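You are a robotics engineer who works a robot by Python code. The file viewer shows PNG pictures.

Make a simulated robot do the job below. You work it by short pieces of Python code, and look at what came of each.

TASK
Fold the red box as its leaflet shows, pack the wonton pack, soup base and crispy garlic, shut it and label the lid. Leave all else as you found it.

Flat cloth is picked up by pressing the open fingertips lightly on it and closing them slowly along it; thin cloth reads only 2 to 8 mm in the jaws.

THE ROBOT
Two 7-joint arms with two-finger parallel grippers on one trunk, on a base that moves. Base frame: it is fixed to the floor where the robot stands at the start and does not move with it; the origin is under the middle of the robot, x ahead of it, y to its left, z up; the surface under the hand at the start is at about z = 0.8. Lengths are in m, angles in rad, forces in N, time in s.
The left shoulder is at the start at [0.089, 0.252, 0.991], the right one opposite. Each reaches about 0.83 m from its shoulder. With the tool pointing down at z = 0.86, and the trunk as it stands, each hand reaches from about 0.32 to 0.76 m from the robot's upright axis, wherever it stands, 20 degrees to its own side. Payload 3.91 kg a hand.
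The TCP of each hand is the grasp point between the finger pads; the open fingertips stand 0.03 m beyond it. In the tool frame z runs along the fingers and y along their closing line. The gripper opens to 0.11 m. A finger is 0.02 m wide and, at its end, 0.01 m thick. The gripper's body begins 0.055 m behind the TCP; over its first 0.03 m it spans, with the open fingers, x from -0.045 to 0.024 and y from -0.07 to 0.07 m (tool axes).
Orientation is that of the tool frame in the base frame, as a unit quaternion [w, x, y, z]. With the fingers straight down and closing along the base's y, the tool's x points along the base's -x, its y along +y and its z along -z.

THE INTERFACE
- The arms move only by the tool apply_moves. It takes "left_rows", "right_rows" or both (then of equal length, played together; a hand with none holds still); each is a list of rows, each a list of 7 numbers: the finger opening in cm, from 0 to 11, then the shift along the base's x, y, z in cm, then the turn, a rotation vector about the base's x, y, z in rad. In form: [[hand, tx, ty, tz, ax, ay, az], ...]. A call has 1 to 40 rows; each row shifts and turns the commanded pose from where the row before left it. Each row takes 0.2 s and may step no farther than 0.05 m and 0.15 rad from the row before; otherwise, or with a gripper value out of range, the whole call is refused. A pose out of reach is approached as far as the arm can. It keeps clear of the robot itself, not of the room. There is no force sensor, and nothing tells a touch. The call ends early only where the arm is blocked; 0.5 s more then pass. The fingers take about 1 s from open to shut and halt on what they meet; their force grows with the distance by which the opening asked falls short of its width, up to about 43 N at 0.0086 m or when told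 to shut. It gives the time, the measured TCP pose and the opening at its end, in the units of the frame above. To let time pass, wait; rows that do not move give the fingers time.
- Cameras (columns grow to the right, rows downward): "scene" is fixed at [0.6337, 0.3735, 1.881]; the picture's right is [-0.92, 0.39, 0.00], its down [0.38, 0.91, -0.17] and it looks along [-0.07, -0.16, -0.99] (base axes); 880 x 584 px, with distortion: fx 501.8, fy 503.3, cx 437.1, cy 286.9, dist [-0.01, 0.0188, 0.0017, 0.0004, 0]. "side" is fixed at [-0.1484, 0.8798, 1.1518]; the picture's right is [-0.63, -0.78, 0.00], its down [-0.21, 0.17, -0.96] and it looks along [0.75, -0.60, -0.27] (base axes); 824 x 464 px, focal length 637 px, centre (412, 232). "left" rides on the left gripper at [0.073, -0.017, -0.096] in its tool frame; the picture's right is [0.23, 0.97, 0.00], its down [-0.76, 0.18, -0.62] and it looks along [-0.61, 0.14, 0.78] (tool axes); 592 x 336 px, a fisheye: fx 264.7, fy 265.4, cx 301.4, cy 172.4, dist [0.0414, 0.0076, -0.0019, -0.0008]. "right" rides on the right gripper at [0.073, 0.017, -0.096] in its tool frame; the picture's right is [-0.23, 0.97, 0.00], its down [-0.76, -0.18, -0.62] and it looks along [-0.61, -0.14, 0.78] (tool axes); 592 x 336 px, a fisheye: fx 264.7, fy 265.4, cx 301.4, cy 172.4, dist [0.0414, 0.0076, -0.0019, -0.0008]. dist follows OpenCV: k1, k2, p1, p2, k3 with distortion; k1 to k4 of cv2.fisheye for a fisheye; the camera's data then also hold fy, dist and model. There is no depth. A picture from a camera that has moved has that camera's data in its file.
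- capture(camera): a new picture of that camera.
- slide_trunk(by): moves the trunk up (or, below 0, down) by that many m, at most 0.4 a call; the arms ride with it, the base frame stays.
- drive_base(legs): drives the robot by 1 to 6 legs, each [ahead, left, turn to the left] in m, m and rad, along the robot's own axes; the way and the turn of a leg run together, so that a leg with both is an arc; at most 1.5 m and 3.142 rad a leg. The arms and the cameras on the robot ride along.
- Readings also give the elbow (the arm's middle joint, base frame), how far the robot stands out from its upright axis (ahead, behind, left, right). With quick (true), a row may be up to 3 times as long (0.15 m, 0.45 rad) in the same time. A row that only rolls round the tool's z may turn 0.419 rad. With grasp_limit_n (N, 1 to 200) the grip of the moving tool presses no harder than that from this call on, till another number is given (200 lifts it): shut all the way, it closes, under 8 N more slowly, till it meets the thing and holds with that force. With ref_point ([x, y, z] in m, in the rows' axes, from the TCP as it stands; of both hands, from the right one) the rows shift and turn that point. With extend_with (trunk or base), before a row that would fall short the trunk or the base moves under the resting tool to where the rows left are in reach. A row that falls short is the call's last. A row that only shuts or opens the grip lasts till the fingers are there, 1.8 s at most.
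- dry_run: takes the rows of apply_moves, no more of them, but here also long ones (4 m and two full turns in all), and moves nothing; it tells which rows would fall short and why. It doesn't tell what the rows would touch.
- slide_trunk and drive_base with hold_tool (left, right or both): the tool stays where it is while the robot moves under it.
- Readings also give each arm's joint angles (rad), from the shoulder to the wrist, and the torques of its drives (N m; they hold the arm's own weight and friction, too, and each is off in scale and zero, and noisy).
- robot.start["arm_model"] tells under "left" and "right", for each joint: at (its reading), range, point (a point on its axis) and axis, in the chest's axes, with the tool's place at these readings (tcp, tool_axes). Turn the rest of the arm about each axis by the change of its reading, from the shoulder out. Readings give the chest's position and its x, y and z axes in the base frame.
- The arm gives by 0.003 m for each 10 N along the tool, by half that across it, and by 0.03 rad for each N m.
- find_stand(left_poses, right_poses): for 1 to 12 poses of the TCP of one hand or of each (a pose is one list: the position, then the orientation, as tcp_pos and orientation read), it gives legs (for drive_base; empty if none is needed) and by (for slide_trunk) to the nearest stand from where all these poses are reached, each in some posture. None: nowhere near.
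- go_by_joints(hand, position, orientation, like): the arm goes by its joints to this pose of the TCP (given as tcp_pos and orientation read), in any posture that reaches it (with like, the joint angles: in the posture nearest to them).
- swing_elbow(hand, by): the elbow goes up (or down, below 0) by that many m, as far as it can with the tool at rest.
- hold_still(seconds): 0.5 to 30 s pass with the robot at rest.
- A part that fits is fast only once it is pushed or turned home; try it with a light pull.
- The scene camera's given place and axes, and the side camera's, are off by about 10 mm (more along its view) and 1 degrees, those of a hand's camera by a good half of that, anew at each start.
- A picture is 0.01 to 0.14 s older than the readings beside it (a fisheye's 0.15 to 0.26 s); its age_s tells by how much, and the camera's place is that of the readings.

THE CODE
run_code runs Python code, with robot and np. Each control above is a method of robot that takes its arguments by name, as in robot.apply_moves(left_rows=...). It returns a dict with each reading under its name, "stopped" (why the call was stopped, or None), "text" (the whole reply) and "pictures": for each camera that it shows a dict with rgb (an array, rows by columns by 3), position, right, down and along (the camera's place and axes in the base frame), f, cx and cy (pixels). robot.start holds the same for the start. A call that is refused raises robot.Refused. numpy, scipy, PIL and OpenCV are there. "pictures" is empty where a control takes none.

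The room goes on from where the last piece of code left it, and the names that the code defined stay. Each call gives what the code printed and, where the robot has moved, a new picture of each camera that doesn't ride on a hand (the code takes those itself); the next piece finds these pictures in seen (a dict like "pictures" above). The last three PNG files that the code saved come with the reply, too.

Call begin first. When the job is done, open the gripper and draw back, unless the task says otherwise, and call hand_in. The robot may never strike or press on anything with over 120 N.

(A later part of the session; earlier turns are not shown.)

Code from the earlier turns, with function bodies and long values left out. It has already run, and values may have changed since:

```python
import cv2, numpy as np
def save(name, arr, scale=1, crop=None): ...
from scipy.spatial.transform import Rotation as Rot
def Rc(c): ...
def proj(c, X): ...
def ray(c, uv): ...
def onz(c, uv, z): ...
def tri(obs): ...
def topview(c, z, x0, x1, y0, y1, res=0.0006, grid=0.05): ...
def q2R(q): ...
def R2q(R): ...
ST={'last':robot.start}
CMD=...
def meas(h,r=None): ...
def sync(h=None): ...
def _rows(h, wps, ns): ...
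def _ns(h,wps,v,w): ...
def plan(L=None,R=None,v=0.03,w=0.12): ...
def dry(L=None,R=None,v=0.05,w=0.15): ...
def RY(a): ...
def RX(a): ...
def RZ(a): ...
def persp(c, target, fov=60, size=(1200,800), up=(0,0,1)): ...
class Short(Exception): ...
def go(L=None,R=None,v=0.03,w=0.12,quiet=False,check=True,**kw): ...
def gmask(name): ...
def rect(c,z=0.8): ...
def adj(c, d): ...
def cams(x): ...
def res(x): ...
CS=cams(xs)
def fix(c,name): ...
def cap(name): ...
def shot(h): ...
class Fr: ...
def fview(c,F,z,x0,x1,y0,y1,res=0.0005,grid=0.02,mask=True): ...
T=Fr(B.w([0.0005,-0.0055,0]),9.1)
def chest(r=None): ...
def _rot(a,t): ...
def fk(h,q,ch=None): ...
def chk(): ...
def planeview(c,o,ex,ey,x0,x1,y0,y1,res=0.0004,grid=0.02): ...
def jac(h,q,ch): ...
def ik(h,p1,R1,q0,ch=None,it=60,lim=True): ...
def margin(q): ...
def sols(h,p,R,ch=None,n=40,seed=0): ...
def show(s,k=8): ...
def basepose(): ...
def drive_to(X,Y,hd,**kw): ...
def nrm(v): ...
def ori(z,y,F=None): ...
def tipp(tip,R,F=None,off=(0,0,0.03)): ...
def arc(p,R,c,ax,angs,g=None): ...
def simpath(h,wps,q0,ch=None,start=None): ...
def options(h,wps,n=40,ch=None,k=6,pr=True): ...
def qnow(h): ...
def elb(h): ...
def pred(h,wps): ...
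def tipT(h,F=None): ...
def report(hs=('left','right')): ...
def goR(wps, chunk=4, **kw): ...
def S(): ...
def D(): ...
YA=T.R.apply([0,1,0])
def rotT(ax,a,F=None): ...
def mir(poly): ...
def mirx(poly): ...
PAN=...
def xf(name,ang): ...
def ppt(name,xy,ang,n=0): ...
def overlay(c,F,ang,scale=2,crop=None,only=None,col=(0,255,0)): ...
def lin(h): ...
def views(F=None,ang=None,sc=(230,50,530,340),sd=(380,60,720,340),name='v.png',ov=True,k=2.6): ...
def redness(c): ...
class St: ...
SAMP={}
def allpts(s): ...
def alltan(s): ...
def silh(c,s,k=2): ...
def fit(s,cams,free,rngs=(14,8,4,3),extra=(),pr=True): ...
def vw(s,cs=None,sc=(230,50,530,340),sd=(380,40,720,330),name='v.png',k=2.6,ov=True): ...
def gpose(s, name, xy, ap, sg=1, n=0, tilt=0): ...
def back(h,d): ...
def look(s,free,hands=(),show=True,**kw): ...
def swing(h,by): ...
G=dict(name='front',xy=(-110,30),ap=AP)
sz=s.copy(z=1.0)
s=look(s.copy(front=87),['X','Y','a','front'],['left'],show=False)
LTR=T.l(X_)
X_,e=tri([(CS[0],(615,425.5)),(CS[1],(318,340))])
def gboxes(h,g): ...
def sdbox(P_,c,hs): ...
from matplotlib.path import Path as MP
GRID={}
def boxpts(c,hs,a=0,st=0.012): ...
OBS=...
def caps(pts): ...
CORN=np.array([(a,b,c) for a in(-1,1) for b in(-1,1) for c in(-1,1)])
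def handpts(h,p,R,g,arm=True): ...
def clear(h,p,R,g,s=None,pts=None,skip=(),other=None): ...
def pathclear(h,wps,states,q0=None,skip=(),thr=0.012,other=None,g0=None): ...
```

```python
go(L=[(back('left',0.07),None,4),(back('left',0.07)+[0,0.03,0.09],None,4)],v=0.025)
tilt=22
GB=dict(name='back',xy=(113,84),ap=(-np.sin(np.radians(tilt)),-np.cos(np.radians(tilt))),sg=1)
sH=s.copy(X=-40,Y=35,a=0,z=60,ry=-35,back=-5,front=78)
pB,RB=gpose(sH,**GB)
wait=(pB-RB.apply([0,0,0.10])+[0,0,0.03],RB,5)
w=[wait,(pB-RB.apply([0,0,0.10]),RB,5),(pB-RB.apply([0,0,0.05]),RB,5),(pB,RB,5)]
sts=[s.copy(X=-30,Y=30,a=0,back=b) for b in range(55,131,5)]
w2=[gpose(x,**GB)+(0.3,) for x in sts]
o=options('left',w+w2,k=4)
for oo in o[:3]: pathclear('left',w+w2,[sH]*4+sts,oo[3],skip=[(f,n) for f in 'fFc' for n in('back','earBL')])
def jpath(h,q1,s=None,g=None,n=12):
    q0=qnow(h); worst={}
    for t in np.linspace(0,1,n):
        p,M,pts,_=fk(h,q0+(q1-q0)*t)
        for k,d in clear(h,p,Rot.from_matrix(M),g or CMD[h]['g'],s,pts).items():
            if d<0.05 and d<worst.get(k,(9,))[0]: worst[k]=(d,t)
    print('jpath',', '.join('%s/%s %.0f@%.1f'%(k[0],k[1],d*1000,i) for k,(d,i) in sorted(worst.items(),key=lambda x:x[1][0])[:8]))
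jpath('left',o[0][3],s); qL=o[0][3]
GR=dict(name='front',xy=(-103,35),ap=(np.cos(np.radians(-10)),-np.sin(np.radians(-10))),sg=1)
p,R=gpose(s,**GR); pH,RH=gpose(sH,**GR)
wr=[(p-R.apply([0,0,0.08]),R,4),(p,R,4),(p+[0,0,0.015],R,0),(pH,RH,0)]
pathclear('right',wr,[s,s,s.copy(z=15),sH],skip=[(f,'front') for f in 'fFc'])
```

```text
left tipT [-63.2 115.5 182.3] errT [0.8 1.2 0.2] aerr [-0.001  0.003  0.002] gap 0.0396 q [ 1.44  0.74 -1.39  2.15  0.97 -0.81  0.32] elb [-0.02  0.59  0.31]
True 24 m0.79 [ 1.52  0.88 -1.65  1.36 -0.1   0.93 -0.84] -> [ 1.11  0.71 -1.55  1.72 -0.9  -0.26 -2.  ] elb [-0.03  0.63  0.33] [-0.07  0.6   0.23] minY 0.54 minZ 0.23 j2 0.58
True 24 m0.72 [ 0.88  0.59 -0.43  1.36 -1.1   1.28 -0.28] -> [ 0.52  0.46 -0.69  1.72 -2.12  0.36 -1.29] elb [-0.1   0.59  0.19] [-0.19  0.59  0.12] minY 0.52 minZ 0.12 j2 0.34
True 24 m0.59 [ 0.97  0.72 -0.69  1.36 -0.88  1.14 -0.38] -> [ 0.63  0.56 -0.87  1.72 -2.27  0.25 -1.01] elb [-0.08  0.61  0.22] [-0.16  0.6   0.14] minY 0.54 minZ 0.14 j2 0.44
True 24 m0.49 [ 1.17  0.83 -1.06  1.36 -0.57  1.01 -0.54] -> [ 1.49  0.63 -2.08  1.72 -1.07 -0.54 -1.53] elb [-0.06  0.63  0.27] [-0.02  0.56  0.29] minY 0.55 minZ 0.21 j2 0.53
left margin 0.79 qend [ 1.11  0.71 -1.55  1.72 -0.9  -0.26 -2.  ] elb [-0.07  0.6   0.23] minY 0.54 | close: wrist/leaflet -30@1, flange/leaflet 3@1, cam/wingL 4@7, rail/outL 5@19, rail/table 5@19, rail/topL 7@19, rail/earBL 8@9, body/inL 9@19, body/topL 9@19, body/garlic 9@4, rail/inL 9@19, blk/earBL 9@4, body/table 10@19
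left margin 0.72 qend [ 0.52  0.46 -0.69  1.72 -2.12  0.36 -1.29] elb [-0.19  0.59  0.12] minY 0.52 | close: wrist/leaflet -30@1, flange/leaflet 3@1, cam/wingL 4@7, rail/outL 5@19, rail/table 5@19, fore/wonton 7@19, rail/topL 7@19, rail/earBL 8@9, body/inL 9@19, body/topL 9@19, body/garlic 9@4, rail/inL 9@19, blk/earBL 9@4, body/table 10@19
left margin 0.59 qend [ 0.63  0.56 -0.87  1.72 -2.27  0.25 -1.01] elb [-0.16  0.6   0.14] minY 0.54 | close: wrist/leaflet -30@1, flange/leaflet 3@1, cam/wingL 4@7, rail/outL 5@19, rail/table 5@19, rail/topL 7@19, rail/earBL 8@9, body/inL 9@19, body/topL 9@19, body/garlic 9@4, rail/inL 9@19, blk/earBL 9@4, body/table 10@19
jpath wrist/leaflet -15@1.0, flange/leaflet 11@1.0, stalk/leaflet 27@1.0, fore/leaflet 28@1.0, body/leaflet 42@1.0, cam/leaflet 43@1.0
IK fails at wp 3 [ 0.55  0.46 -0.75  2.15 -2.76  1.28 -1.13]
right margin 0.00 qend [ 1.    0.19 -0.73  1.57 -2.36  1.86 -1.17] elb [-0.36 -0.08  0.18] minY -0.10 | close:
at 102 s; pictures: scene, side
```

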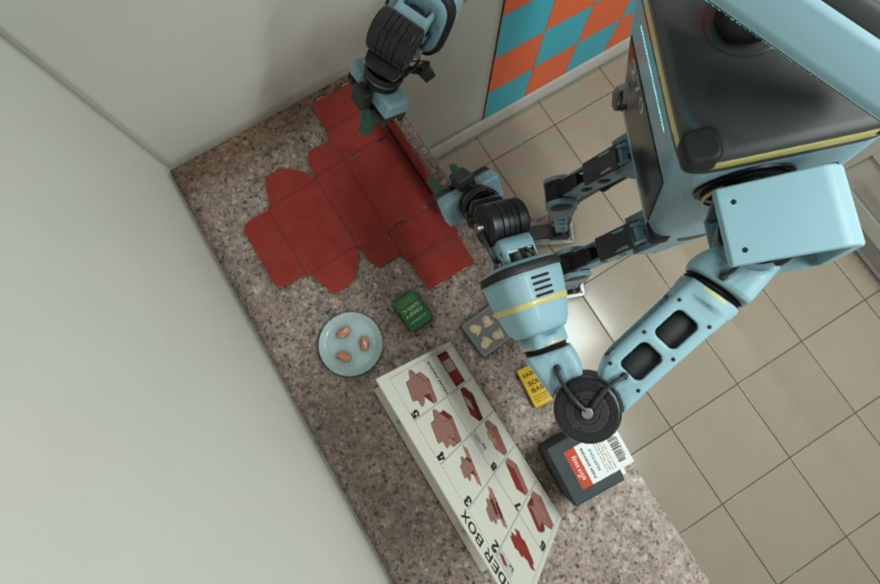

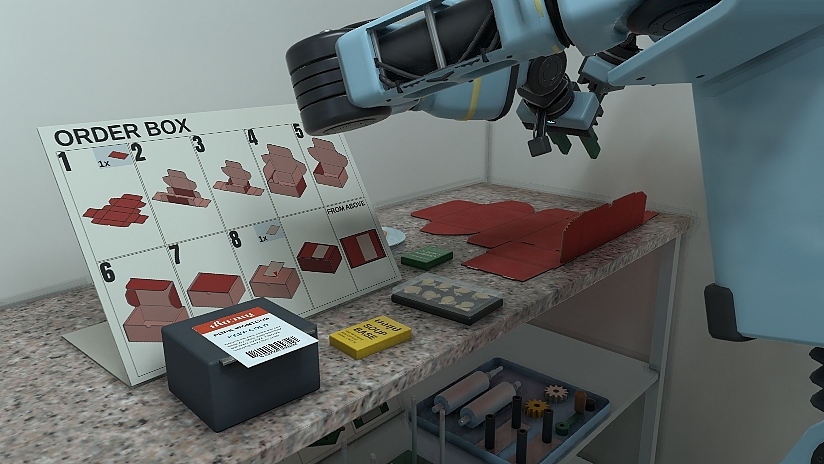

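```python
sH=s.copy(X=-75,Y=10,a=0,z=110,ry=-22,back=-5,front=77)
pB,RB=gpose(sH,**GB)
wait=(pB-RB.apply([0,0,0.095])+[0,0,0.02],RB,5)
w=[wait,(pB-RB.apply([0,0,0.095]),RB,5),(pB-RB.apply([0,0,0.05]),RB,5),(pB,RB,5)]
o=options('left',w+w2,k=3)
GR=dict(name='front',xy=(-103,35),ap=(1,0),sg=-1)
pH,RH=gpose(sH,**GR)
for oo in o[:1]: pathclear('left',w+w2,[sH]*4+sts,oo[3],skip=[(f,n) for f in 'fFc' for n in('back','earBL')],thr=0.012)
pathclear('left',w,[sH]*4,o[0][3],skip=[(f,n) for f in 'fFc' for n in('back','earBL')],thr=0.035,other=handpts('right',pH,RH,0.3))
jpath('left',o[0][3],s); qL=o[0][3]
for sg in (1,-1):
  for psi in (-10,0):
    GR=dict(name='front',xy=(-103,35),ap=(np.cos(np.radians(psi)),-np.sin(np.radians(psi))),sg=sg)
    p,R=gpose(s,**GR); pH,RH=gpose(sH,**GR)
    wr=[(p-R.apply([0,0,0.1]),R,4),(p,R,4),(p+[0,0,0.015],R,0),(pH,RH,0)]
    print(sg,psi); orr=options('right',wr,k=4)
```

```text
True 26 m0.72 [ 0.89  0.57 -0.51  1.38 -1.01  1.21 -0.1 ] -> [ 0.55  0.49 -0.74  1.72 -2.15  0.33 -1.23] elb [-0.09  0.58  0.19] [-0.19  0.59  0.13] minY 0.52 minZ 0.13 j2 0.37
True 26 m0.70 [ 1.64  0.81 -1.87  1.38  0.17  0.92 -0.8 ] -> [ 1.    0.7  -1.41  1.72 -0.71 -0.2  -2.27] elb [-0.02  0.61  0.35] [-0.08  0.6   0.21] minY 0.54 minZ 0.21 j2 0.57
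True 26 m0.54 [ 1.    0.69 -0.78  1.38 -0.77  1.08 -0.22] -> [ 0.65  0.57 -0.9   1.72 -2.32  0.23 -0.94] elb [-0.07  0.6   0.22] [-0.16  0.6   0.15] minY 0.54 minZ 0.15 j2 0.46
left margin 0.72 qend [ 0.55  0.49 -0.74  1.72 -2.15  0.33 -1.23] elb [-0.19  0.59  0.13] minY 0.52 | close: wrist/leaflet -17@1, cam/wingL 4@7, rail/outL 5@19, rail/table 5@19, rail/topL 7@19, fore/wonton 8@19, rail/earBL 8@9, body/inL 9@19, body/topL 9@19, body/garlic 9@4, rail/inL 9@19, blk/earBL 9@4, body/table 10@19
left margin 0.79 qend [ 0.91  0.39 -0.61  1.31 -1.11  1.08 -0.12] elb [-0.1   0.52  0.17] minY 0.52 | close: wrist/leaflet -17@1, cam/wingL 4@3, rail/earBL 8@3, blk/earBL 9@3, rail/wingL 16@3, fore/leaflet 23@1, body/wingL 24@3, f-/wingL 28@0, body/earBL 28@3, F+/wingL 29@3, F-/wingL 29@3, f+/lid 29@3, f-/lid 29@3, f+/wingL 30@2
jpath wrist/leaflet -7@1.0, fore/leaflet 30@1.0, flange/leaflet 43@1.0
1 -10
True 11 m0.13 [ 1.81  0.5  -1.67  1.66 -1.53  1.3  -0.86] -> [ 1.65  0.85 -1.8   2.38 -2.5   1.03 -0.3 ] elb [-0.33 -0.2   0.39] [-0.43 -0.26  0.35] minY -0.26 minZ 0.34 j2 0.42
True 11 m0.13 [ 1.57  0.49 -1.34  1.66 -1.72  1.53 -0.88] -> [ 1.3   0.86 -1.42  2.38 -2.48  1.17 -0.51] elb [-0.34 -0.19  0.33] [-0.46 -0.24  0.29] minY -0.24 minZ 0.28 j2 0.42
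True 11 m0.13 [ 1.25  0.35 -0.89  1.66 -2.03  1.86 -0.98] -> [ 0.83  0.71 -0.9   2.38 -2.51  1.41 -0.83] elb [-0.34 -0.15  0.24] [-0.5  -0.19  0.19] minY -0.19 minZ 0.19 j2 0.32
True 11 m0.13 [ 1.55  0.48 -1.31  1.66  1.4  -1.56  2.26] -> [ 1.27  0.86 -1.39  2.38  0.66 -1.19  2.61] elb [-0.34 -0.19  0.32] [-0.46 -0.24  0.28] minY -0.24 minZ 0.28 j2 0.42
1 0
True 11 m0.11 [ 1.9   0.38 -1.78  1.69 -1.6   1.35 -0.7 ] -> [ 1.79  0.69 -1.96  2.4  -2.57  1.24 -0.06] elb [-0.3  -0.17  0.42] [-0.38 -0.24  0.38] minY -0.24 minZ 0.36 j2 0.33
True 11 m0.11 [ 1.44  0.34 -1.18  1.69 -1.99  1.81 -0.8 ] -> [ 1.15  0.72 -1.29  2.4  -2.64  1.5  -0.51] elb [-0.31 -0.15  0.29] [-0.44 -0.21  0.24] minY -0.21 minZ 0.24 j2 0.33
True 11 m0.11 [ 1.48  0.36 -1.23  1.69  1.19 -1.77  2.36] -> [ 1.21  0.73 -1.35  2.4   0.52 -1.48  2.67] elb [-0.31 -0.16  0.3 ] [-0.44 -0.22  0.26] minY -0.22 minZ 0.26 j2 0.34
True 11 m0.03 [ 1.27  0.26 -0.95  1.69  0.96 -1.98  2.24] -> [ 0.91  0.64 -1.04  2.4   0.44 -1.6   2.43] elb [-0.32 -0.12  0.24] [-0.47 -0.18  0.19] minY -0.18 minZ 0.19 j2 0.26
-1 -10
True 11 m0.13 [ 1.83  0.5  -1.7   1.66  1.63 -1.29 -0.86] -> [ 1.67  0.85 -1.82  2.38  0.64 -1.02 -0.28] elb [-0.33 -0.2   0.4 ] [-0.43 -0.26  0.36] minY -0.26 minZ 0.35 j2 0.42
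True 11 m0.13 [ 1.35  0.41 -1.03  1.66 -1.92  1.76  2.21] -> [ 0.97  0.78 -1.06  2.38 -2.49  1.33  2.42] elb [-0.34 -0.16  0.27] [-0.49 -0.21  0.22] minY -0.21 minZ 0.22 j2 0.36
True 11 m0.13 [ 1.43  0.44 -1.15  1.66  1.3  -1.67 -0.91] -> [ 1.1   0.82 -1.2   2.38  0.66 -1.27 -0.64] elb [-0.34 -0.18  0.29] [-0.48 -0.23  0.25] minY -0.23 minZ 0.25 j2 0.39
True 11 m0.03 [ 1.16  0.26 -0.75  1.66 -2.16  1.98  2.09] -> [ 0.69  0.61 -0.74  2.38 -2.55  1.5   2.17] elb [-0.34 -0.12  0.22] [-0.5  -0.16  0.16] minY -0.16 minZ 0.16 j2 0.25
-1 0
True 11 m0.11 [ 1.96  0.37 -1.85  1.69  1.6  -1.29 -0.7 ] -> [ 1.87  0.66 -2.04  2.4   0.57 -1.2   0.01] elb [-0.3  -0.17  0.44] [-0.37 -0.23  0.4 ] minY -0.23 minZ 0.38 j2 0.31
True 11 m0.11 [ 1.41  0.33 -1.14  1.69 -2.02  1.84  2.32] -> [ 1.11  0.71 -1.25  2.4  -2.65  1.52  2.6 ] elb [-0.32 -0.15  0.28] [-0.45 -0.21  0.23] minY -0.21 minZ 0.23 j2 0.32
True 11 m0.11 [ 1.53  0.37 -1.3   1.69  1.24 -1.71 -0.76] -> [ 1.28  0.74 -1.43  2.4   0.53 -1.45 -0.42] elb [-0.31 -0.16  0.32] [-0.43 -0.22  0.27] minY -0.22 minZ 0.27 j2 0.35
True 11 m0.00 [ 1.25  0.24 -0.92  1.69  0.92 -2.01 -0.93] -> [ 0.87  0.62 -1.    2.4   0.43 -1.62 -0.74] elb [-0.32 -0.11  0.24] [-0.47 -0.17  0.18] minY -0.17 minZ 0.18 j2 0.24
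at 102 s; pictures: none, as the robot has not moved
```

```python
GR=dict(name='front',xy=(-103,35),ap=(np.cos(np.radians(-10)),-np.sin(np.radians(-10))),sg=1)
p,R=gpose(s,**GR)
for (X,Y,a,z,ry) in [(-30,30,12,65,-30),(-20,40,15,70,-25),(-10,40,18,75,-20),(-40,30,10,70,-25)]:
    sH=s.copy(X=X,Y=Y,a=a,z=z,ry=ry,back=-5,front=77)
    pB,RB=gpose(sH,**GB); pH,RH=gpose(sH,**GR)
    w=[(pB-RB.apply([0,0,0.092]),RB,5),(pB-RB.apply([0,0,0.05]),RB,5),(pB,RB,5)]
    print('---',X,Y,a,z,ry)
    q,ok,_=ik('left',w[0][0],w[0][1],[1.3,0.8,-1.3,1.36,-0.3,0.93,-0.6])
    pathclear('left',w,sH,q,skip=[(f,n) for f in 'fFc' for n in('back','earBL','wingL','lid')],thr=0.035,other=handpts('right',pH,RH,0.3))
    wr=[(p-R.apply([0,0,0.08]),R,4),(p,R,4),(p+[0,0,0.015],R,0),(pH,RH,0)]
    pathclear('right',wr,[s,s,s.copy(z=15),sH],skip=[(f,'front') for f in 'fFc'])
    Pp=T.l(allpts(sH)); print('blank min Y %.3f minz %.3f maxX %.3f'%(Pp[:,1].min(),Pp[:,2].min(),Pp[:,0].max()))
```

```text
--- -30 30 12 65 -30
left margin 0.94 qend [ 1.17  0.75 -1.32  1.49 -0.33  0.53 -0.69] elb [-0.06  0.61  0.25] minY 0.61 | close: cam/wingL 4@2, rail/earBL 8@2, blk/earBL 9@2, cam/leaflet 10@0, stalk/leaflet 12@0, rail/wingL 16@2, wrist/leaflet 20@0, flange/leaflet 20@0, body/wingL 24@2, body/earBL 28@2, flange/wingL 30@2, stalk/wingL 32@2, body/leaflet 33@0
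right margin 0.00 qend [ 0.53  0.54 -0.64  2.15 -2.5   1.17 -1.43] elb [-0.53 -0.13  0.13] minY -0.13 | close: 
blank min Y -0.237 minz 0.033 maxX 0.283
--- -20 40 15 70 -25
left margin 0.95 qend [ 1.12  0.78 -1.28  1.48 -0.25  0.54 -0.69] elb [-0.06  0.62  0.25] minY 0.62 | close: cam/leaflet -9@0, stalk/leaflet 1@0, cam/wingL 4@2, rail/earBL 8@2, blk/earBL 9@2, body/leaflet 14@0, rail/wingL 16@2, flange/leaflet 16@0, wrist/leaflet 16@0, body/wingL 24@2, body/earBL 28@2, flange/wingL 30@2, stalk/wingL 32@2
right margin 0.00 qend [ 0.63  0.49 -0.65  2.11 -2.42  1.32 -1.45] elb [-0.5  -0.12  0.14] minY -0.12 | close: 
blank min Y -0.227 minz 0.043 maxX 0.305
--- -10 40 18 75 -20
left margin 0.96 qend [ 1.08  0.78 -1.25  1.47 -0.18  0.53 -0.69] elb [-0.07  0.62  0.24] minY 0.62 | close: cam/leaflet -8@0, stalk/leaflet -1@0, cam/wingL 4@2, body/leaflet 7@0, rail/earBL 8@2, blk/earBL 9@2, flange/leaflet 12@0, wrist/leaflet 14@0, rail/wingL 16@2, body/wingL 24@2, body/earBL 28@2, flange/wingL 30@2, rail/leaflet 31@0, stalk/wingL 32@2
right margin 0.00 qend [ 0.74  0.45 -0.65  2.05 -2.34  1.46 -1.48] elb [-0.46 -0.13  0.15] minY -0.13 | close: 
blank min Y -0.226 minz 0.053 maxX 0.323
--- -40 30 10 70 -25
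left margin 1.03 qend [ 1.17  0.72 -1.32  1.42 -0.29  0.62 -0.66] elb [-0.06  0.6   0.25] minY 0.60 | close: wrist/leaflet 2@0, cam/wingL 4@2, flange/leaflet 6@0, rail/earBL 8@2, stalk/leaflet 9@0, blk/earBL 9@2, cam/leaflet 15@0, rail/wingL 16@2, body/wingL 24@2, body/earBL 28@2, flange/wingL 30@2, stalk/wingL 32@2, body/leaflet 35@0
right margin 0.00 qend [ 0.58  0.52 -0.65  2.19 -2.51  1.33 -1.33] elb [-0.52 -0.13  0.13] minY -0.13 | close: 
blank min Y -0.237 minz 0.043 maxX 0.285
at 102 s; pictures: none, as the robot has not moved
```

```python
sH=s.copy(X=-50,Y=12,a=14,z=68,ry=-32,back=-5,front=77)
pB,RB=gpose(sH,**GB); pH,RH=gpose(sH,**GR)
w=[(pB-RB.apply([0,0,0.092]),RB,5),(pB-RB.apply([0,0,0.05]),RB,5),(pB,RB,5)]
qL,ok,_=ik('left',w[0][0],w[0][1],[1.3,0.8,-1.3,1.36,-0.3,0.93,-0.6])
pathclear('left',w,sH,qL,skip=[(f,n) for f in 'fFc' for n in('back','earBL','wingL','lid')],thr=0.045,other=handpts('right',pH,RH,0.3))
Rm=rotT([0,1,0],-15)*R
wr=[(tipp([-0.06,0.03,0.12],Rm),Rm,4),(p-R.apply([0,0,0.05]),R,4),(p,R,4),(p+[0,0,0.015],R,0),(pH,RH,0)]
pathclear('right',wr,[s,s,s,s.copy(z=15),sH],skip=[(f,'front') for f in 'fFc'],other=handpts('left',*lin('left'),4),thr=0.05)
for k in range(1,6): pred('right',wr[:k])
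```

```text
left margin 0.78 qend [ 1.17  0.76 -1.34  1.62 -0.36  0.37 -0.68] elb [-0.06  0.61  0.25] minY 0.61 | close: cam/wingL 4@2, rail/earBL 8@2, blk/earBL 9@2, rail/wingL 16@2, body/wingL 24@2, body/earBL 28@2, flange/wingL 30@2, stalk/wingL 32@2, cam/leaflet 33@0, blk/outL 36@2, blk/topL 40@2, blk/inL 40@2
right margin 0.04 qend [ 0.42  0.58 -0.51  2.18 -2.41  1.13 -1.58] elb [-0.57 -0.12  0.13] minY -0.12 | close: cam/otherhand -10@2, stalk/otherhand 22@2, f-/table 36@2, f+/base 36@3, f-/base 36@3, blk/front 38@2, f+/table 38@2, rail/front 41@2
right pred ok True 12 m0.16 q [ 0.95  0.23 -0.62  1.84 -2.43  1.84 -1.17] elb [-0.38 -0.09  0.17] minY -0.16
right pred ok True 14 m0.04 q [ 1.02  0.17 -0.66  1.62 -2.37  1.97 -1.18] elb [-0.35 -0.08  0.18] minY -0.16
right pred ok True 16 m0.04 q [ 0.96  0.17 -0.7   1.55 -2.42  1.85 -1.21] elb [-0.36 -0.07  0.17] minY -0.16
right pred ok True 17 m0.04 q [ 0.98  0.17 -0.69  1.57 -2.41  1.89 -1.2 ] elb [-0.36 -0.08  0.17] minY -0.16
right pred ok True 23 m0.04 q [ 0.42  0.58 -0.51  2.18 -2.41  1.13 -1.58] elb [-0.57 -0.12  0.13] minY -0.16
at 102 s; pictures: none, as the robot has not moved
```

```python
def gbj(h,p,R,like):
    r=robot.go_by_joints(hand=h,position=[float(x) for x in p],orientation=[float(x) for x in R2q(R)],like=[float(x) for x in like]); ST['last']=r
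    if r['stopped']: print('STOP',r['stopped']); sync(h)
    else: CMD[h]['p']=np.array(p); CMD[h]['R']=R
    report([h])
pw=w[0][0]+T.R.apply([-0.02,0,0.05])
qw,ok,_=ik('left',pw,RB,qL); print(ok,np.round(qw,2)); jpath('left',qw,s)
print(dry(L=[(pw,RB,5)])['text']); pathclear('left',[(pw,RB,5)],s,thr=0.05)
```

```text
True [ 1.19  1.08 -1.31  1.91 -0.33  0.39 -0.6 ]
jpath 
every row is in reach
every row is in reach
left margin 0.31 qend [ 1.47  1.09 -1.65  1.91  0.1   0.37 -0.97] elb [-0.06  0.69  0.34] minY 0.69 | close:
at 102 s; pictures: scene, side
```

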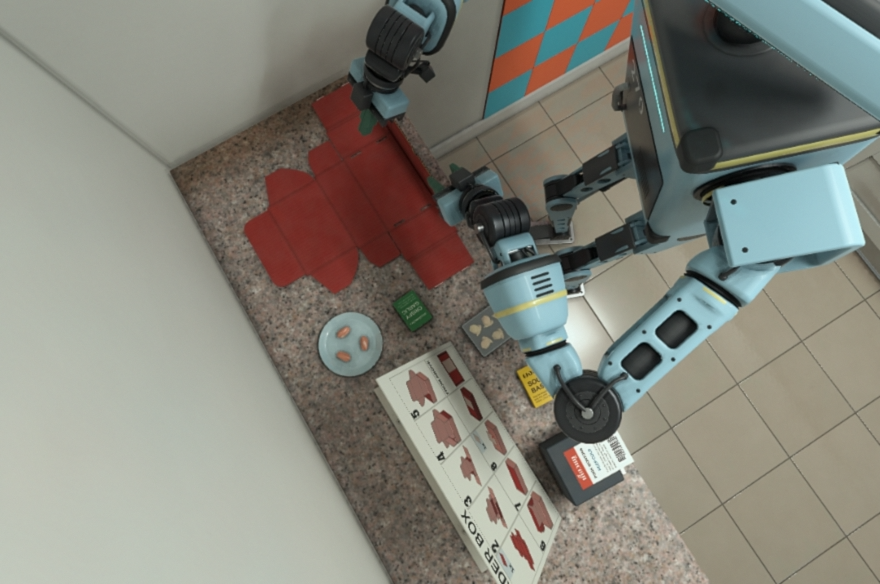

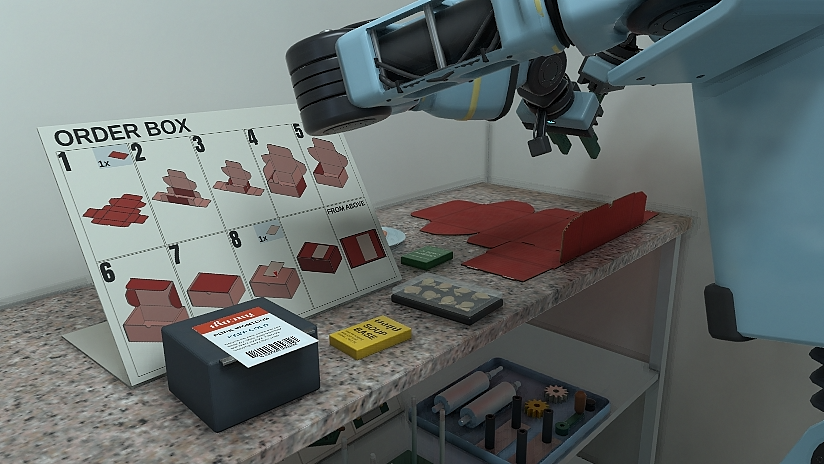

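```python
gbj('left',pw,RB,qw)
go(L=[(None,None,5)],quiet=True)
goR(wr[:2])
s=look(s,['X','Y','a','front'],['right'],show=False)
p,R=gpose(s,**GR)
goR([(p,R,3)],v=0.015)
go(R=[(None,None,0)])
s=look(s,['X','Y','a','front'],['right'])
```

```text
left tipT [ 13.6 207.4 190.8] errT [ 0.4  0.2 -0.1] aerr [0.    0.002 0.003] gap 0.0396 q [ 1.21  1.09 -1.33  1.92 -0.31  0.38 -0.61] elb [-0.08  0.7   0.31]
right tipT [-72.8  29.   88.3] errT [-3.6  1.1 -0. ] aerr [-0.001  0.    -0.001] gap 0.0401 q [ 1.18  0.35 -0.95  1.64 -2.1   1.77 -1.  ] elb [-0.35 -0.14  0.22]
fit X=-1.2(0.2) Y=1.5(0.4) a=-0.4(0.1) front=89.1(0.3) n [188, 210, 43] med 0.6
right tipT [-70.2  37.1  38.3] errT [-3.7  0.3 -0.9] aerr [-0.001 -0.004 -0.002] gap 0.03 q [ 1.14  0.32 -1.    1.55 -2.14  1.68 -1.04] elb [-0.35 -0.13  0.21]
right tipT [-70.1  37.2  38.4] errT [-3.6  0.4 -0.8] aerr [-0.001 -0.004 -0.002] gap 0.0028 q [ 1.14  0.32 -1.    1.55 -2.14  1.68 -1.04] elb [-0.35 -0.13  0.21]
fit X=-5.6(0.2) Y=1.4(0.4) a=-0.5(0.1) front=90.5(0.3) n [182, 205, 21] med 0.58
at 114 s; pictures: scene, side, v.png, h.png
```

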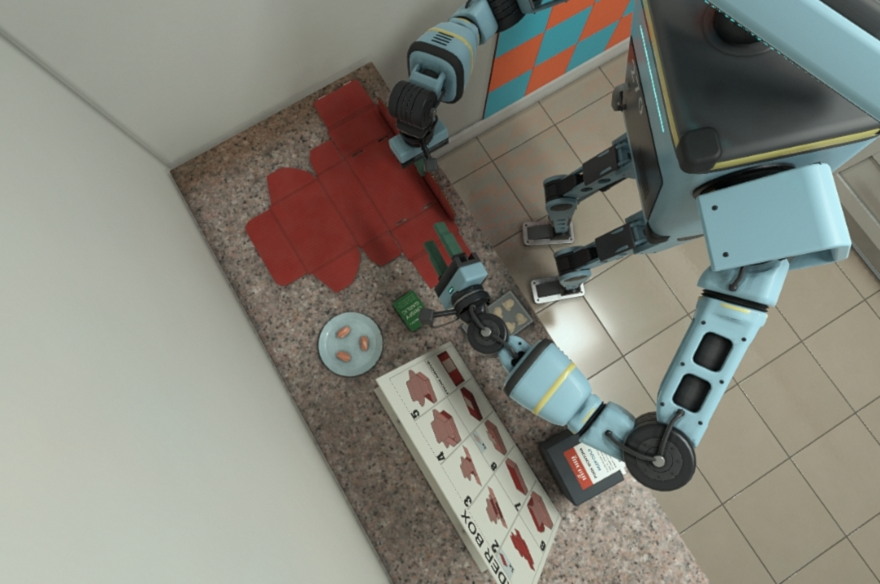

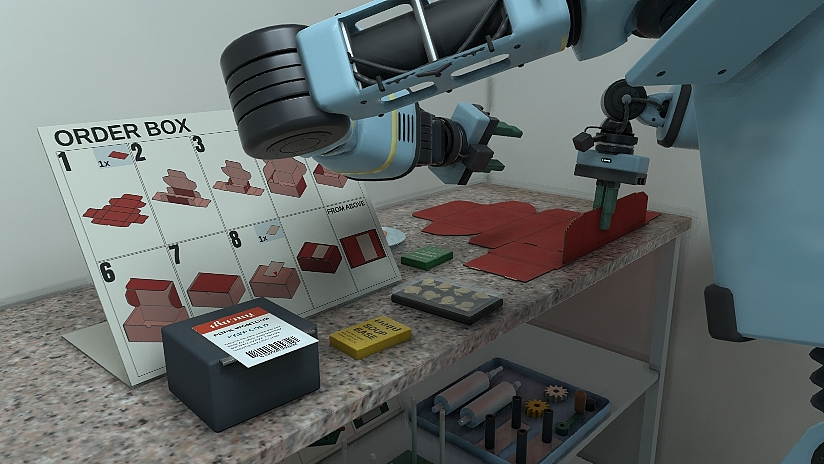

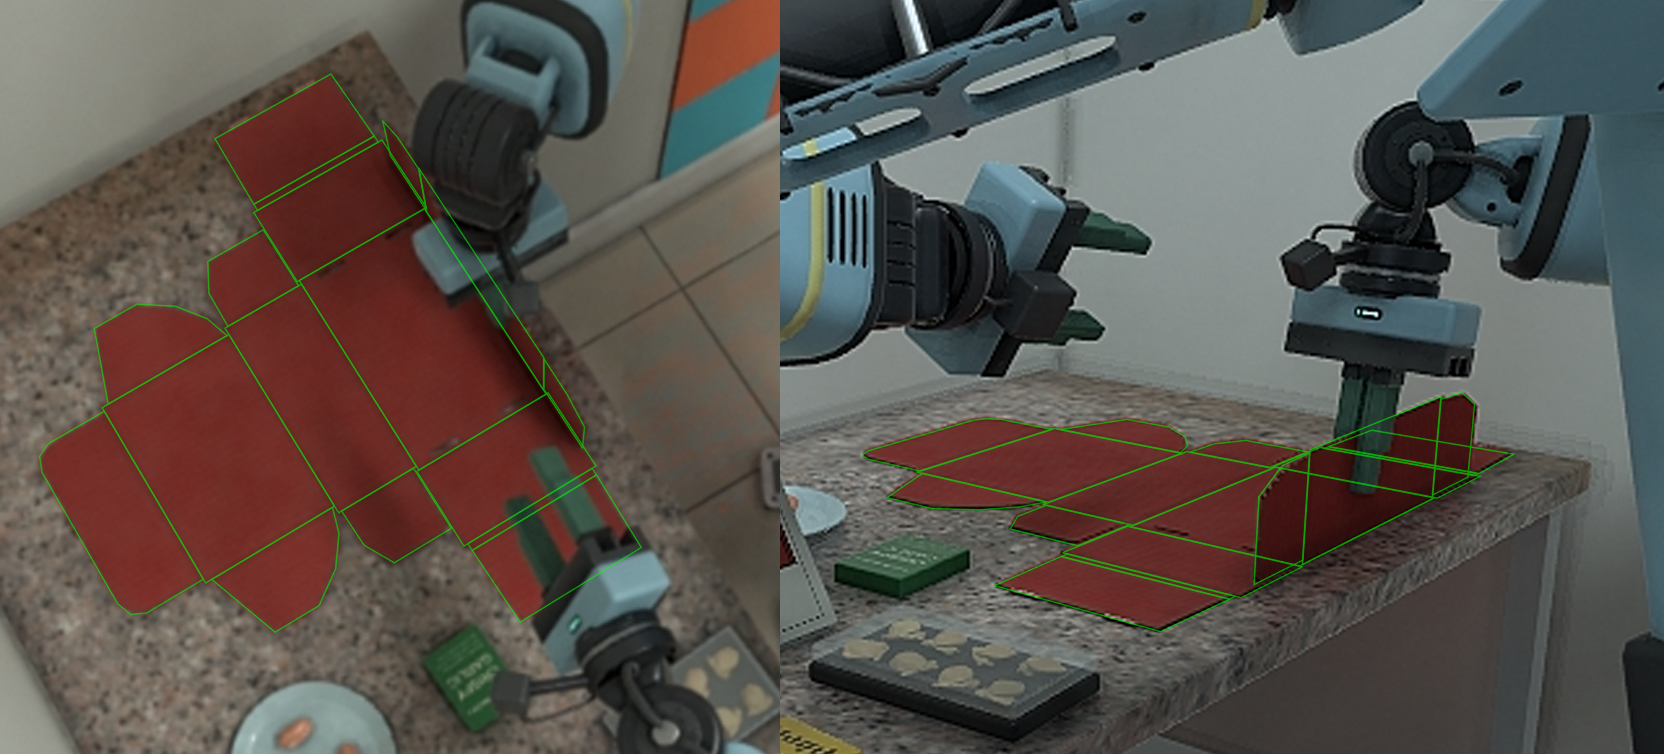

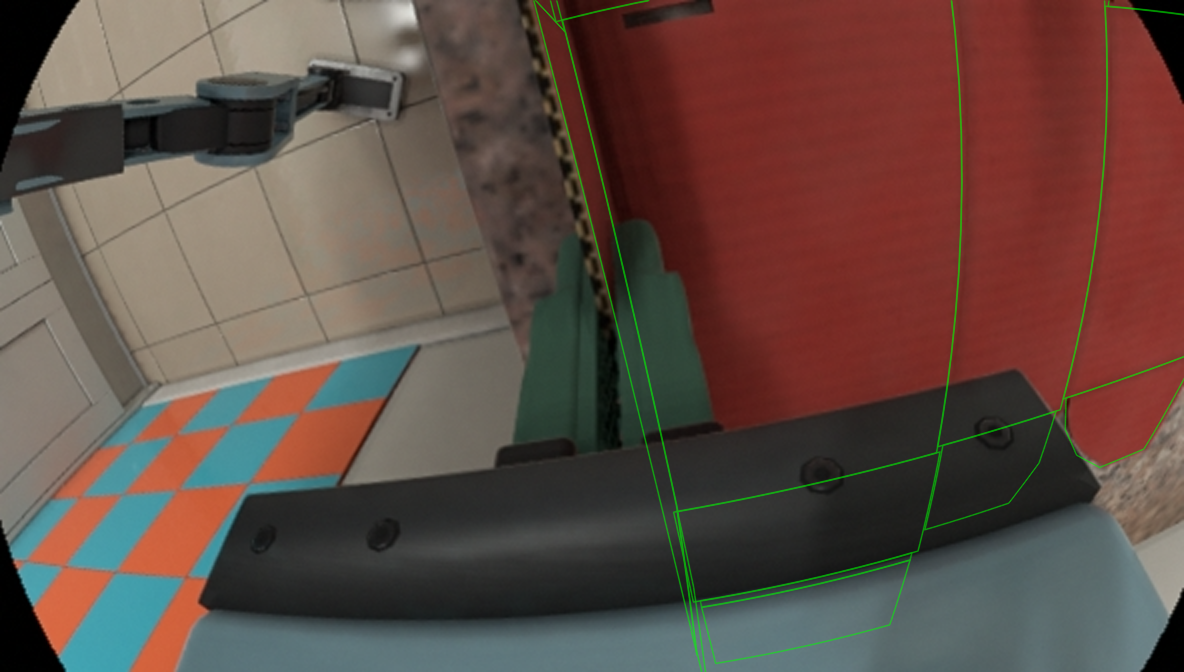

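```python
sync('right')
p,R=lin('right')
pH,RH=gpose(sH,**GR)
goR([(p+[0,0,0.02],R,0),(pH,RH,0)],v=0.012,w=0.06,chunk=6)
s1=look(sH,['X','Y','a','z','ry','rx','front','back','lid','outL','outR','wingL'],['left'])
```

```text
right tipT [-117.    26.8   59.8] errT [ 1.2 -2.   0.7] aerr [-0.001  0.003 -0.   ] gap 0.0023 q [ 0.86  0.69 -0.92  2.08 -2.33  1.2  -1.18] elb [-0.48 -0.19  0.19]
Traceback (most recent call last):
  File "code38", line 5, in <module>
    goR([(p+[0,0,0.02],R,0),(pH,RH,0)],v=0.012,w=0.06,chunk=6)
    ~~~^^^^^^^^^^^^^^^^^^^^^^^^^^^^^^^^^^^^^^^^^^^^^^^^^^^^^^^
  File "code18", line 27, in goR
    if e<-0.185 and e<e0-0.002: report(['right']); raise Short('elbow near wall')
                                                   ^^^^^^^^^^^^^^^^^^^^^^^^^^^^^^
Short: elbow near wall
at 117 s; pictures: scene, side
```

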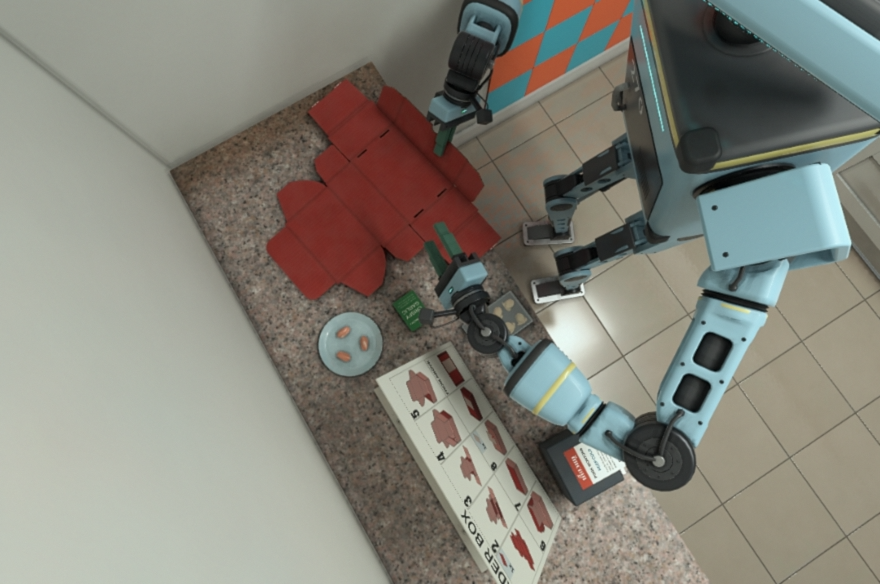

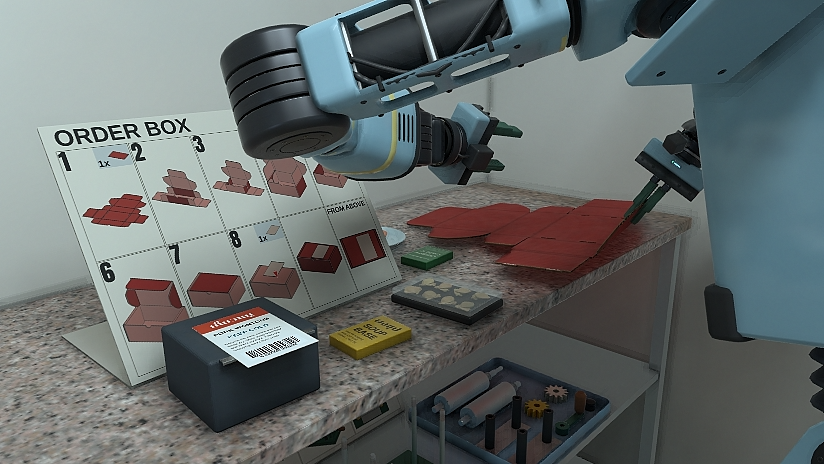

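```python
swing('right',-0.05)
p,R=meas('right'); print('wall world angle',np.degrees(np.arctan2(*(-T.R.inv().apply(R.apply([0,0,1]))[[2,0]]*[1,-1]))))
s1=look(s.copy(X=-32,Y=8,a=9,z=35,ry=-5,front=62,back=-5,lid=-5),['X','Y','a','z','ry','rx','front','back','lid','tuck','outL','outR','wingL'],['left','right'])
```

```text
right tipT [-116.7   29.    60.6] errT [1.5 0.2 1.5] aerr [-0.001  0.003 -0.   ] gap 0.0023 q [ 0.65  0.52 -0.65  2.09 -2.4   1.39 -1.36] elb [-0.5  -0.14  0.14]
wall world angle 59.55933307857034
fit X=-28.0(0.2) Y=8.9(0.3) a=9.8(0.1) z=22.8(0.4) ry=2.2(0.3) rx=1.8(0.1) front=57.2(0.5) back=-1.1(0.9) lid=-0.7(0.9) tuck=-0.6(0.7) outL=0.0(0.4) outR=1.2(0.3) wingL=-5.1(1.2) n [185, 158, 66, 65] med 0.35
at 119 s; pictures: scene, side, v.png, h.png
```

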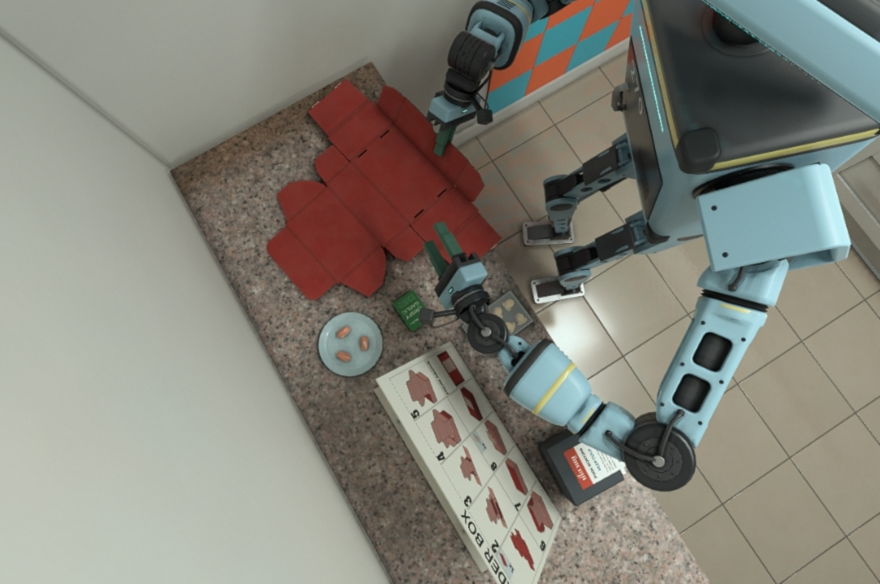

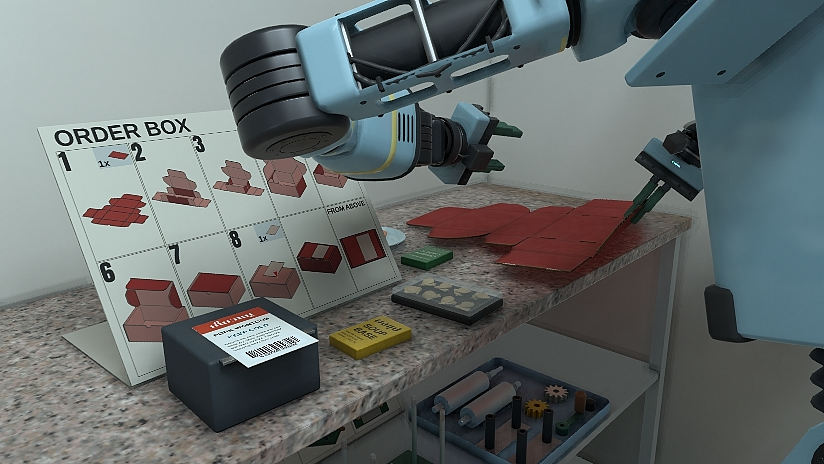

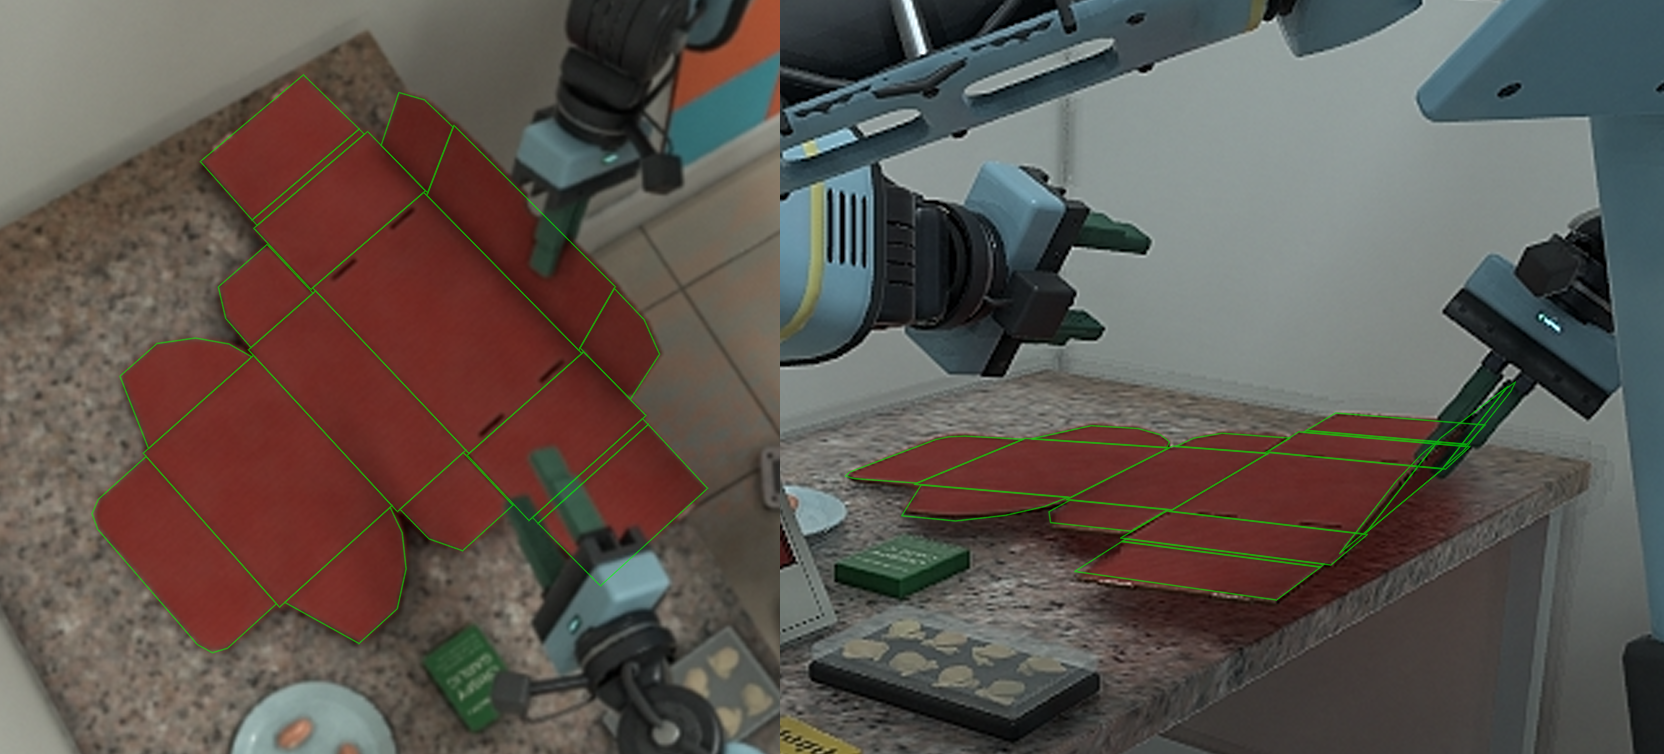

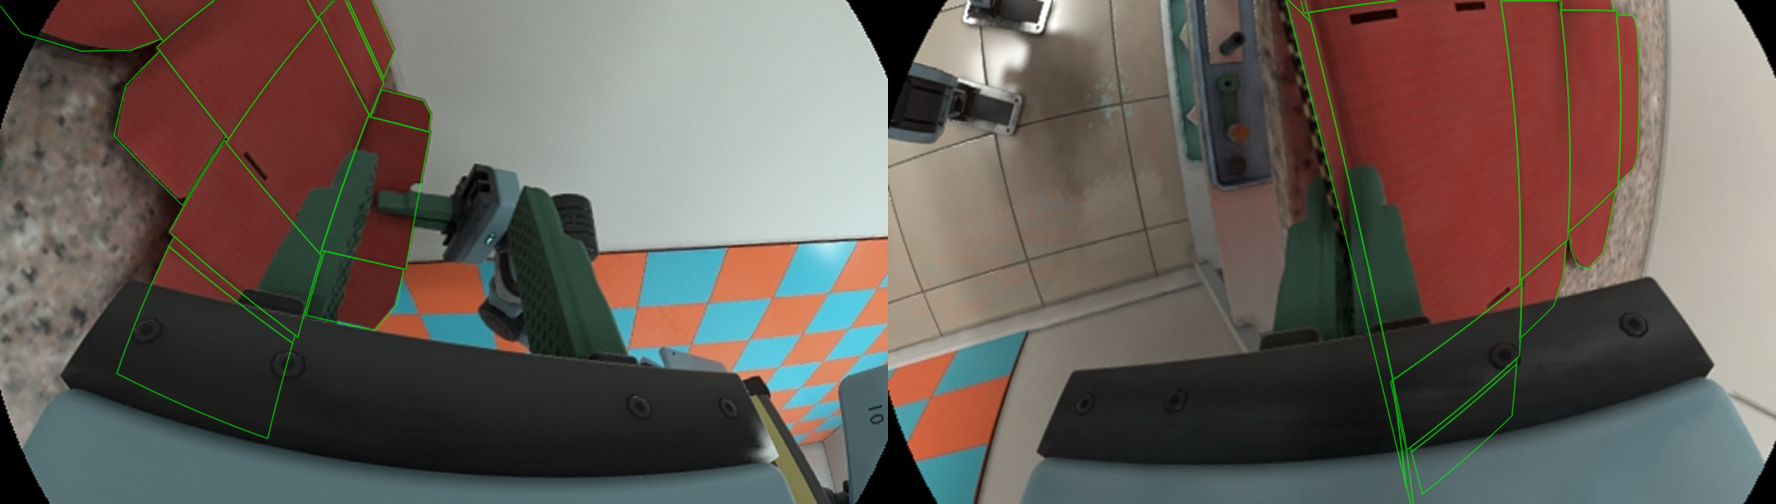

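```python
sH=s1.copy(X=-40,Y=30,a=18,z=110,ry=0,rx=0,front=52,back=-2,lid=-1,tuck=0,outL=0,outR=0,wingL=0)
tilt=15
GB=dict(name='back',xy=(125,84),ap=(-np.sin(np.radians(tilt)),-np.cos(np.radians(tilt))),sg=1)
pB,RB=gpose(sH,**GB); pH,RH=gpose(sH,**GR)
w=[(pB-RB.apply([0,0,0.092])+[0,0,0.03],RB,5),(pB-RB.apply([0,0,0.092]),RB,5),(pB-RB.apply([0,0,0.05]),RB,5),(pB,RB,5)]
pathclear('left',w,sH,skip=[(f,n) for f in 'fFc' for n in('back','earBL','wingL','lid')],thr=0.04,other=handpts('right',pH,RH,0.3))
pathclear('right',[(pH,RH,0)],sH,skip=[(f,'front') for f in 'fFc'])
pl,Rl=lin('left'); print(min(clear('left',pl,Rl,5,sH).items(),key=lambda x:x[1]))
p,R=lin('right')
goR([(p+[0,0,0.04],R,0),(pH,RH,0)],v=0.012,w=0.05,chunk=4)
s1=look(sH,['X','Y','a','z','ry','rx','front','back','lid','outL','outR'],['left'])
```

```text
left margin 0.64 qend [ 0.93  0.75 -1.14  1.54  0.03  0.44 -0.69] elb [-0.09  0.63  0.21] minY 0.63 | close: cam/leaflet -12@1, stalk/leaflet 8@1, rail/earBL 10@3, blk/earBL 11@3, body/wonton 14@1, cam/wingL 17@3, rail/wingL 19@3, wrist/wonton 25@1, rail/wonton 25@1, body/wingL 28@3, body/earBL 30@3, rail/garlic 31@3, body/garlic 31@3, fore/wonton 36@3
right margin 0.25 qend [ 0.72  0.59 -0.57  2.27 -2.24  1.46 -1.4 ] elb [-0.49 -0.16  0.16] minY -0.16 | close: 
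(('f-', 'earBL'), np.float64(0.04599412420567439))
right tipT [-134.    36.9  140.8] errT [ 1.   1.1 -0.2] aerr [-0.005  0.005 -0.003] gap 0.0023 q [ 0.72  0.58 -0.57  2.26 -2.24  1.47 -1.4 ] elb [-0.49 -0.16  0.16]
fit X=-43.9(0.3) Y=28.5(0.3) a=17.6(0.1) z=91.0(0.4) ry=14.7(0.3) rx=0.4(0.1) front=39.2(0.6) back=0.4(0.9) lid=-1.7(0.8) outL=0.6(0.3) outR=1.1(0.3) n [193, 132, 66] med 0.36
at 121 s; pictures: scene, side, v.png, h.png
```

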